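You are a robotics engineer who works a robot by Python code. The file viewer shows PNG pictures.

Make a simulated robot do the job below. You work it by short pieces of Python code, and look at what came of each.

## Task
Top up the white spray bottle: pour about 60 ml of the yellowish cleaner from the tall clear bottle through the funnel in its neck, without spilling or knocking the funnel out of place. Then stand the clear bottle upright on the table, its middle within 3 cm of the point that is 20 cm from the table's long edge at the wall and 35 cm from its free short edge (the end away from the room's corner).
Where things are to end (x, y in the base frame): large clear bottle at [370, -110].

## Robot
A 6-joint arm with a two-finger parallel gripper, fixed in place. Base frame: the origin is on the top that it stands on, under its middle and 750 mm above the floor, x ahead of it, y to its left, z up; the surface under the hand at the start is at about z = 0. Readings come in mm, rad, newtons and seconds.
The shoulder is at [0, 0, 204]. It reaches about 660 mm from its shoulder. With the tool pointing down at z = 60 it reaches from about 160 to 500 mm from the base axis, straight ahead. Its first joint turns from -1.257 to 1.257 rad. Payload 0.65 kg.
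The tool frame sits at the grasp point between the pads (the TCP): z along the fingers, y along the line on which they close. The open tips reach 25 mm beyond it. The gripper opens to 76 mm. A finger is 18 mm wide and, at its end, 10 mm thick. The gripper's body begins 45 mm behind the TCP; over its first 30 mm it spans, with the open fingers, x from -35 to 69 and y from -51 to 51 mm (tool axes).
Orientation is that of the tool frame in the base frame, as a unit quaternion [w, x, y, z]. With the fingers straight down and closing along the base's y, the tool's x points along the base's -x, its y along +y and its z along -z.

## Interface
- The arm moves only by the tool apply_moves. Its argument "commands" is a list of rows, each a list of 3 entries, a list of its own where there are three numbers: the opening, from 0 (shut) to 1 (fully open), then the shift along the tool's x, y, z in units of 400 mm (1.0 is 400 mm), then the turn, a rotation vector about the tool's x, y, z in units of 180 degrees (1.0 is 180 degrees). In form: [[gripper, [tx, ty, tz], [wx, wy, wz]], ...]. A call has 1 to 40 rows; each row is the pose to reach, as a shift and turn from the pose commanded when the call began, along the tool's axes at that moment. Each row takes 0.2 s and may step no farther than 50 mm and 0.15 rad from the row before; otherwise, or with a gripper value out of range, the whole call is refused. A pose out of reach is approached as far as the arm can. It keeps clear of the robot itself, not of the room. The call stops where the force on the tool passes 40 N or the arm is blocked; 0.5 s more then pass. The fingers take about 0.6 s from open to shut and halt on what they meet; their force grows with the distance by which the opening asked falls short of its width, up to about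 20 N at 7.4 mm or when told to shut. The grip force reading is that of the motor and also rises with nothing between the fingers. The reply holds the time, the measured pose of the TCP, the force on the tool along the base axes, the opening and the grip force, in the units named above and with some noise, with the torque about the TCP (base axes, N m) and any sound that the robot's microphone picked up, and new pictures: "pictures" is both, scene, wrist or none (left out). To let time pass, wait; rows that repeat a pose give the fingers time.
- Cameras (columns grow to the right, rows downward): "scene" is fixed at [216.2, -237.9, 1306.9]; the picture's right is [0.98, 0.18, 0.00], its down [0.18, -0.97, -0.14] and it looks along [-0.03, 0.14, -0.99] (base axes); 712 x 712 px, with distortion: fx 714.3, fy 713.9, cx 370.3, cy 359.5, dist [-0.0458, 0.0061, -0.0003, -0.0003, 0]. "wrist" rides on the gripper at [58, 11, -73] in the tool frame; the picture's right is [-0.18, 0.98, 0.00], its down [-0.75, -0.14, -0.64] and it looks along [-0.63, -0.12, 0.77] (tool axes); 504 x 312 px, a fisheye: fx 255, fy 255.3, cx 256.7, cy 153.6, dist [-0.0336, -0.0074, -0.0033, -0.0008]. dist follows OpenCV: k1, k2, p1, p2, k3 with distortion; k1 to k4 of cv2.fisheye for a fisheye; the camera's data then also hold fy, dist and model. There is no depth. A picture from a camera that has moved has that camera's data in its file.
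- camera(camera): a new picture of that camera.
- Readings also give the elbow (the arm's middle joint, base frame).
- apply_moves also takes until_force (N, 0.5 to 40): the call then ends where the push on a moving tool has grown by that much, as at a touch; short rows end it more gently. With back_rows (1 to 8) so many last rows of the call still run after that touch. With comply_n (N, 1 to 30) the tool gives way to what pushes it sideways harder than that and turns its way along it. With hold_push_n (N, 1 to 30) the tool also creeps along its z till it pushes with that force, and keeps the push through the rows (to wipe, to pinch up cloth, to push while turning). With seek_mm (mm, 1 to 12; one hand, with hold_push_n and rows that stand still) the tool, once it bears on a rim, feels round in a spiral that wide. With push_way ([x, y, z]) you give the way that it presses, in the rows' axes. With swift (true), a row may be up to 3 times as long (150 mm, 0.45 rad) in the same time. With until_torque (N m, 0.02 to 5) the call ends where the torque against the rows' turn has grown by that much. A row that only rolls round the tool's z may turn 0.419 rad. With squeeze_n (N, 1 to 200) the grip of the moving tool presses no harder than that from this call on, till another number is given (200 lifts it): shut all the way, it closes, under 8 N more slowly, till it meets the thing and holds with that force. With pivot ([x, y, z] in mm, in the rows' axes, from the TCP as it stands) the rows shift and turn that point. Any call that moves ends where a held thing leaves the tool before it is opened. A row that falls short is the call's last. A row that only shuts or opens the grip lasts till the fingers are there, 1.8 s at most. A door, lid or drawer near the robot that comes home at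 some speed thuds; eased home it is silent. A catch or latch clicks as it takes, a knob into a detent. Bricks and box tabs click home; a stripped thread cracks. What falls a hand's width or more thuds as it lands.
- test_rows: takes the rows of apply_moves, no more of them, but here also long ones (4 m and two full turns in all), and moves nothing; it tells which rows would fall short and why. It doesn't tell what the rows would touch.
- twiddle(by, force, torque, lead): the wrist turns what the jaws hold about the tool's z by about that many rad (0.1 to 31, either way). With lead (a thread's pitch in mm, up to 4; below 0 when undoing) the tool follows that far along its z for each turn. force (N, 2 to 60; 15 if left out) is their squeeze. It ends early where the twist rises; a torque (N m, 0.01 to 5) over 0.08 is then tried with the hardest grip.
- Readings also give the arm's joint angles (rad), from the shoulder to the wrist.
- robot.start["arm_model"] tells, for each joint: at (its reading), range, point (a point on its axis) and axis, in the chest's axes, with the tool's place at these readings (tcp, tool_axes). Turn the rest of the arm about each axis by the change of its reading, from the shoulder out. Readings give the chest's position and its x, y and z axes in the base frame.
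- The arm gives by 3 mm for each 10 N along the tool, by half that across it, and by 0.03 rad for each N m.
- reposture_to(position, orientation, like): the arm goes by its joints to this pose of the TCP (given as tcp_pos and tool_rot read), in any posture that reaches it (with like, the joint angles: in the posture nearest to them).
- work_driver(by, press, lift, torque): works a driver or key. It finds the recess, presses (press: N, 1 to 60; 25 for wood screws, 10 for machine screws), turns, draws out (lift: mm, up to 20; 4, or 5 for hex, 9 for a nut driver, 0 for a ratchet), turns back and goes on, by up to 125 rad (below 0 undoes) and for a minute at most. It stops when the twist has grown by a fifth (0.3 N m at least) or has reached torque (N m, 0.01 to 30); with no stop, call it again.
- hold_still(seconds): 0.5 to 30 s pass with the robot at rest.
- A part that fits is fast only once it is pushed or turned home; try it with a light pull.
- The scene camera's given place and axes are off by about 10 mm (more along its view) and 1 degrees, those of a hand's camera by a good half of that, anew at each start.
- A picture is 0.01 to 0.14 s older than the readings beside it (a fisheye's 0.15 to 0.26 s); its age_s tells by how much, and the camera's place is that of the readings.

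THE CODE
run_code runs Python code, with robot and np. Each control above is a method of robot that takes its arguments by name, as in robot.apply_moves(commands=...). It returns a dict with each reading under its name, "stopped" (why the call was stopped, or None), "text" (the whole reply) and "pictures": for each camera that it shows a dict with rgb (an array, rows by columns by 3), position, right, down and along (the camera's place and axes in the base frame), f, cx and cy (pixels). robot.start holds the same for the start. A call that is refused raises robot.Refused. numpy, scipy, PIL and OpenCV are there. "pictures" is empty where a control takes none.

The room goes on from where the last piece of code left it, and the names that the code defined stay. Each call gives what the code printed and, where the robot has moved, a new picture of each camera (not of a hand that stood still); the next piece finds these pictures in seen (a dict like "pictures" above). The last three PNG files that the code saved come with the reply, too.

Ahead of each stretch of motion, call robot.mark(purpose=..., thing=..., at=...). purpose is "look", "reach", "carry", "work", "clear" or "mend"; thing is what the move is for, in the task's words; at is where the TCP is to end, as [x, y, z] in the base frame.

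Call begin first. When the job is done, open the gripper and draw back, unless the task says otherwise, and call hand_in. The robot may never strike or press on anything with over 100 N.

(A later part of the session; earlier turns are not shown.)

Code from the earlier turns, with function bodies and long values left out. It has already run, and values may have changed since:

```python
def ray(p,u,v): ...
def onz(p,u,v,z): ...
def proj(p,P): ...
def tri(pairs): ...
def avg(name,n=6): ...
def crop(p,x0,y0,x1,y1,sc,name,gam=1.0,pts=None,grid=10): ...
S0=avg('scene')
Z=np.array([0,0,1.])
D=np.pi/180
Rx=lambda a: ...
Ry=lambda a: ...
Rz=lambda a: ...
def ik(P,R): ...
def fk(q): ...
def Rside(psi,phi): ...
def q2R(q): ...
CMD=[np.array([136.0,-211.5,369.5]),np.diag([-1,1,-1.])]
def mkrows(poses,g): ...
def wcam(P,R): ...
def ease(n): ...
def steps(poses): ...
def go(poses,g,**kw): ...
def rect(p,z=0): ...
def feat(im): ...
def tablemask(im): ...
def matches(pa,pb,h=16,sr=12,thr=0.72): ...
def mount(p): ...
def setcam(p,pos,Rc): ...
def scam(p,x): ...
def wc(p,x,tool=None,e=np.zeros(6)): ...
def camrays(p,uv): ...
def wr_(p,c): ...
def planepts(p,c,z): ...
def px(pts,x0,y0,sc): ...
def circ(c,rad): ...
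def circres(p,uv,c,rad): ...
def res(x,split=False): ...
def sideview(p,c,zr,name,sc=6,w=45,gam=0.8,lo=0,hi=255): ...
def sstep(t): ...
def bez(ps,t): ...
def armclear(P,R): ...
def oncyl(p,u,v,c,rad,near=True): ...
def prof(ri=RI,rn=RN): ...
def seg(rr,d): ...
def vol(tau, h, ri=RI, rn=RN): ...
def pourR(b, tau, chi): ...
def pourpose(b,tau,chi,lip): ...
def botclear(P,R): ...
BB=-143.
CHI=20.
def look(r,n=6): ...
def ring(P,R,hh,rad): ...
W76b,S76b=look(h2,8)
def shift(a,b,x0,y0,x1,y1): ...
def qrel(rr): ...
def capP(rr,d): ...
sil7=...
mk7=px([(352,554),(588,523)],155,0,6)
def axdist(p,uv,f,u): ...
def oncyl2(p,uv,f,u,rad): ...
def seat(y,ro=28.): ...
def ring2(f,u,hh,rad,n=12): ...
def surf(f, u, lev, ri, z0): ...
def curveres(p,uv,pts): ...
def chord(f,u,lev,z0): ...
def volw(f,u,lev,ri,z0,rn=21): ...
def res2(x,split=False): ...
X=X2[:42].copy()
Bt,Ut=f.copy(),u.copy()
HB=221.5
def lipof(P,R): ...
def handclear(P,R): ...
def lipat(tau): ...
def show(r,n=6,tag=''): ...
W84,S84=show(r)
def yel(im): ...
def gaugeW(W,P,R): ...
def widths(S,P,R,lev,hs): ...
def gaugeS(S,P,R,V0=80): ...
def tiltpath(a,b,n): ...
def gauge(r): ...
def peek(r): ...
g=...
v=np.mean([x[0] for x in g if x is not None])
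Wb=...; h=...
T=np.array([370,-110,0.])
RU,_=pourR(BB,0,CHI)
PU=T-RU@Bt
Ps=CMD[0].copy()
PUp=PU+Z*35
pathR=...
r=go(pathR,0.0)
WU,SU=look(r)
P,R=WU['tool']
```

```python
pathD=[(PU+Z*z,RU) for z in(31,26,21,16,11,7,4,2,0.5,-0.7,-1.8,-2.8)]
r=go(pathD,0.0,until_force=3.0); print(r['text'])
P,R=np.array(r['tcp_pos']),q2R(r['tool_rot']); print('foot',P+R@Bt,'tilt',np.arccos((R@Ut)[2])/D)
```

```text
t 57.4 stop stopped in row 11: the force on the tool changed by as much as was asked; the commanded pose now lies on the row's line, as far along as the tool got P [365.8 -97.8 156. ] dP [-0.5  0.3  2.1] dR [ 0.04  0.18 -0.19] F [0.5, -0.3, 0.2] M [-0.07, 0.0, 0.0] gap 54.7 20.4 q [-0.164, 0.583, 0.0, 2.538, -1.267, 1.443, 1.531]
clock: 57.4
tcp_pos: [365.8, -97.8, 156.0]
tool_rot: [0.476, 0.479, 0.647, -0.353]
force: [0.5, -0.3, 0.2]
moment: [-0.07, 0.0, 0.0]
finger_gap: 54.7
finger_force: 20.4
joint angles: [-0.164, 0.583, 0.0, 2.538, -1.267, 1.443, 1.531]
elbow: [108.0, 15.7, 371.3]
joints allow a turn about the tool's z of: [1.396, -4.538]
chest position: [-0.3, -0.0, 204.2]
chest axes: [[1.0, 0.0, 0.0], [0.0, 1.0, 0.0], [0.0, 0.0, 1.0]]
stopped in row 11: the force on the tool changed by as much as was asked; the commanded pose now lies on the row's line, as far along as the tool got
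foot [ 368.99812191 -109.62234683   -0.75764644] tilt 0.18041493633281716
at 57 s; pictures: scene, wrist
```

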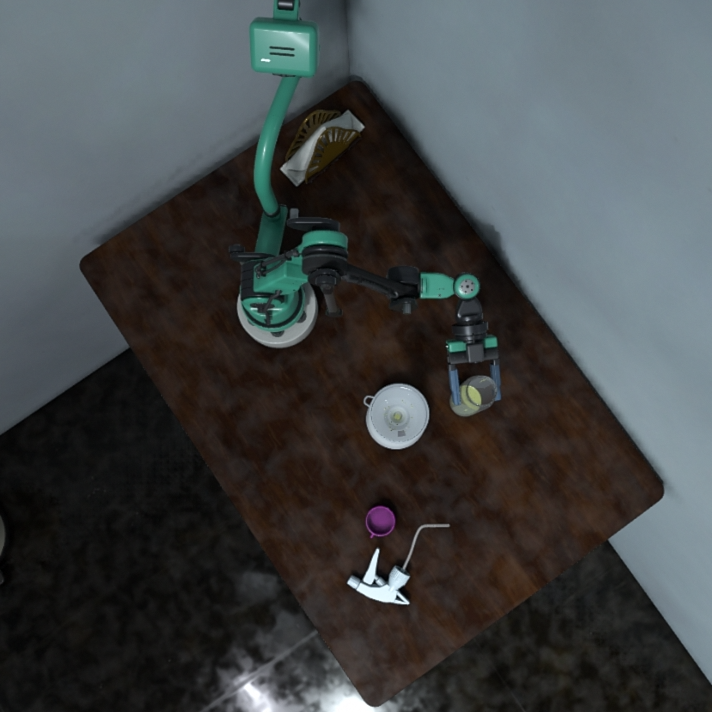

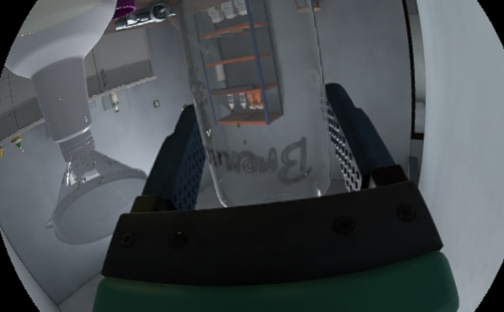

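```python
CMD[0]=PU+Z*(-0.5); CMD[1]=RU; Pd=CMD[0].copy(); PE=np.array([325,-8,245.])
pathE=[(Pd,RU)]+[(bez([Pd,Pd-60*RU[:,2],PE-Z*35,PE],t),RU) for t in ease(10)]
print(steps(pathE),[round(float((R_.T@(T+Z*P_[2]-P_))[1]),1) for P_,R_ in pathE])
t_=robot.test_rows(commands=mkrows(pathE,1.0)); print(t_['text'])
if 'every row' in t_['text']:
    robot.mark(purpose='clear',thing='tall clear bottle',at=PE.tolist())
    r=go(pathE,1.0)
    WE,SE=look(r,8); S0c=scam(S0,X[:6])
    print('funnel shift px',shift(S0,SE,358,378,434,454),'cap',shift(S0,SE,360,500,400,542),'head',shift(S0,SE,340,545,420,610))
    crop(SE,340,340,540,540,7,'a.png',0.55,np.vstack([proj(SE,circ(T,28))[::20],proj(SE,circ(T+Z*221,22.5))[::20]]),20)
    crop(WE,0,0,504,312,3,'b.png',0.8,None,20)
```

```text
(np.float64(19.6), 0.0) [0.0, 0.2, 0.7, 2.0, 4.0, 6.5, 9.0, 11.0, 12.3, 12.8, 13.0]
every row is in reach
t 60.4 stop None P [326.   -7.6 245.8] dP [1.  0.4 0.8] dR [ 0.04  0.18 -0.19] F [0.4, 0.5, -0.2] M [-0.03, 0.02, 0.04] gap 75.8 0.0 q [-0.475, 0.215, 0.0, 2.119, -1.264, 1.74, 1.623]
funnel shift px [-0.00613569  0.00681274] cap [-0.00293935  0.00500833] head [0.00009241 0.00855357]
at 60 s; pictures: scene, wrist, a.png, b.png
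```

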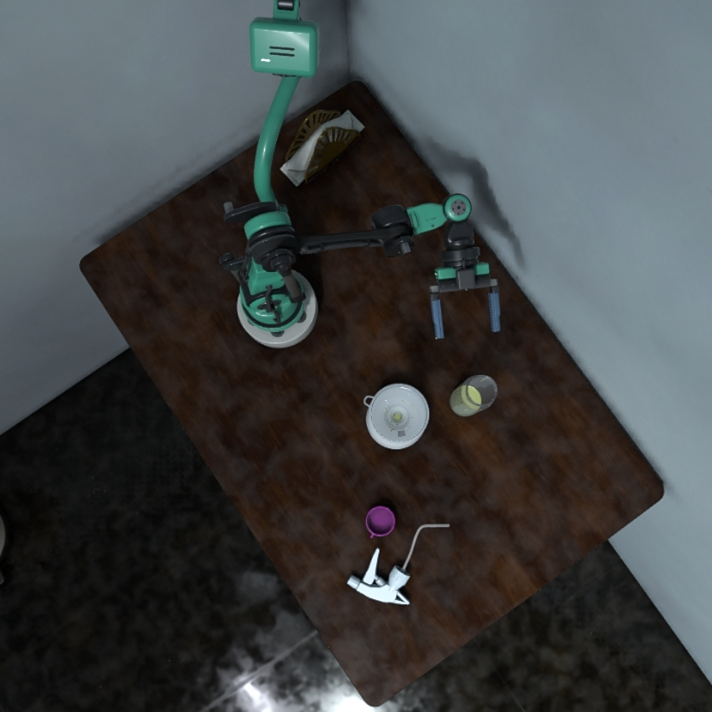

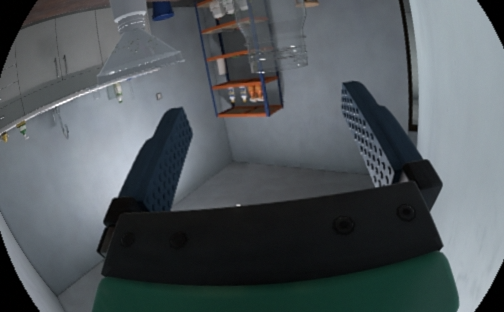

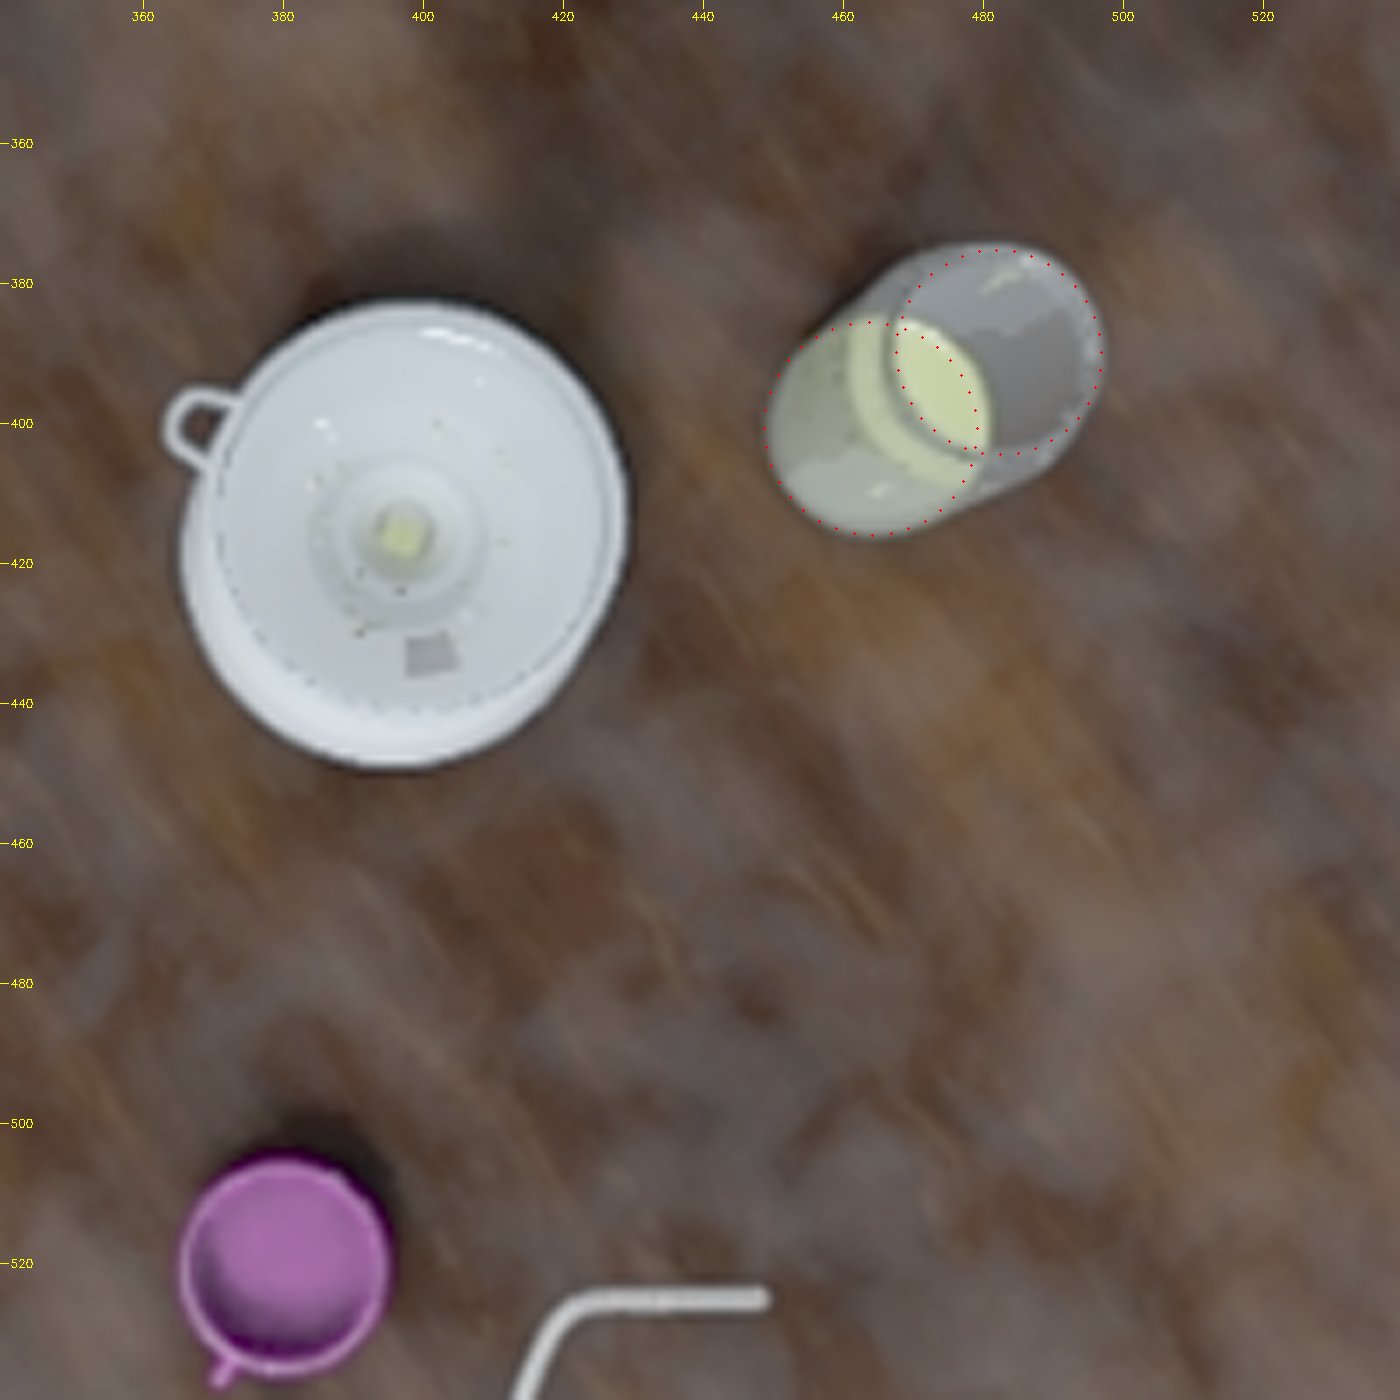

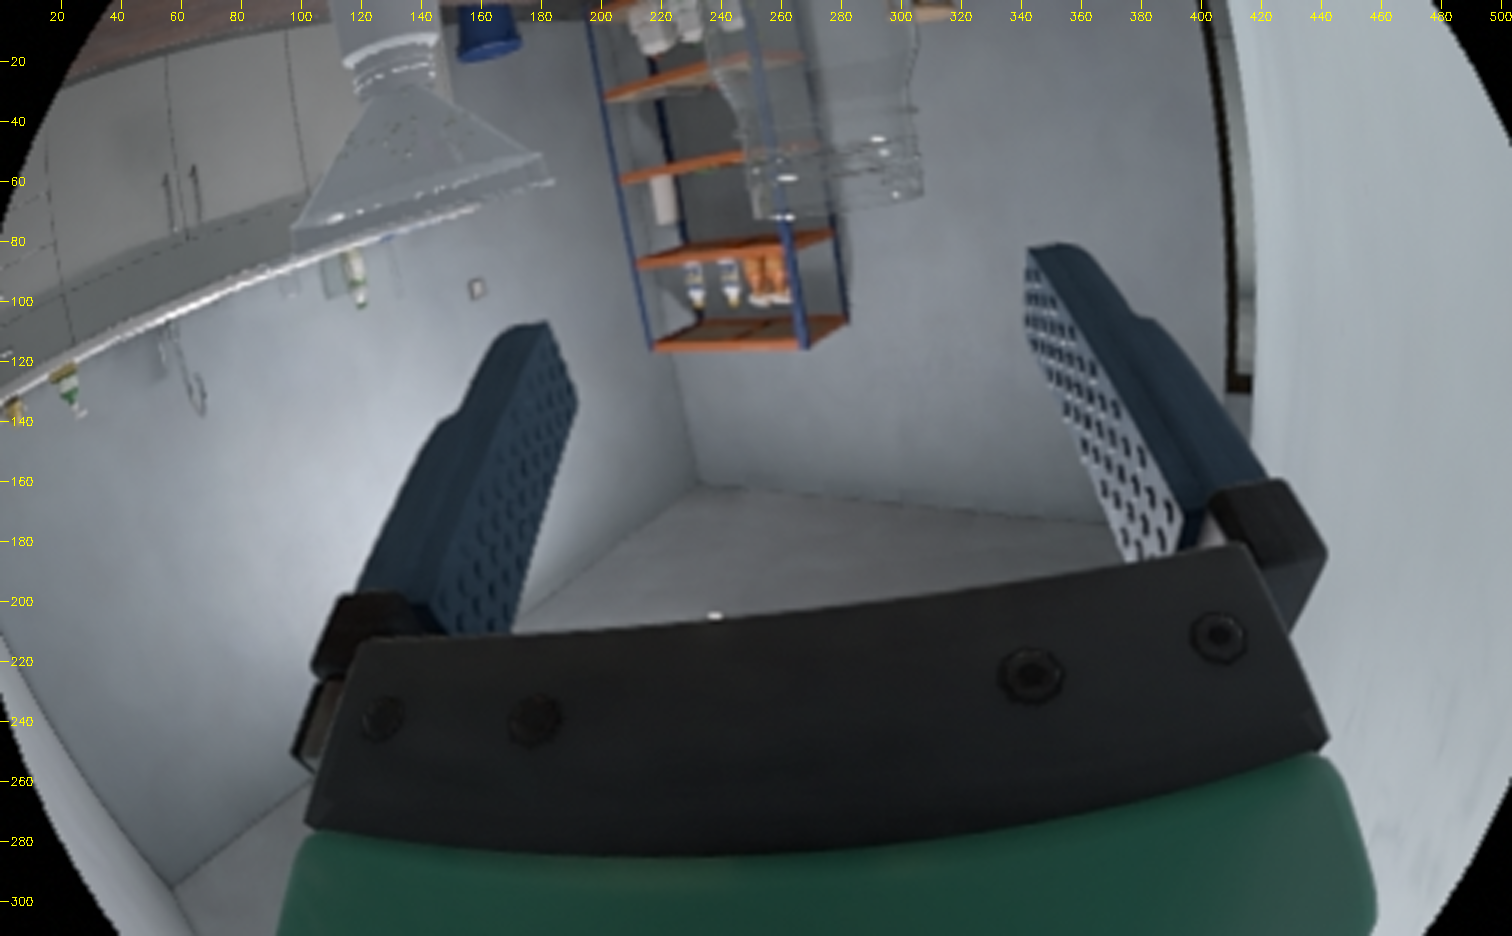

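Request:
hand_in()

```text
Handed in.
```

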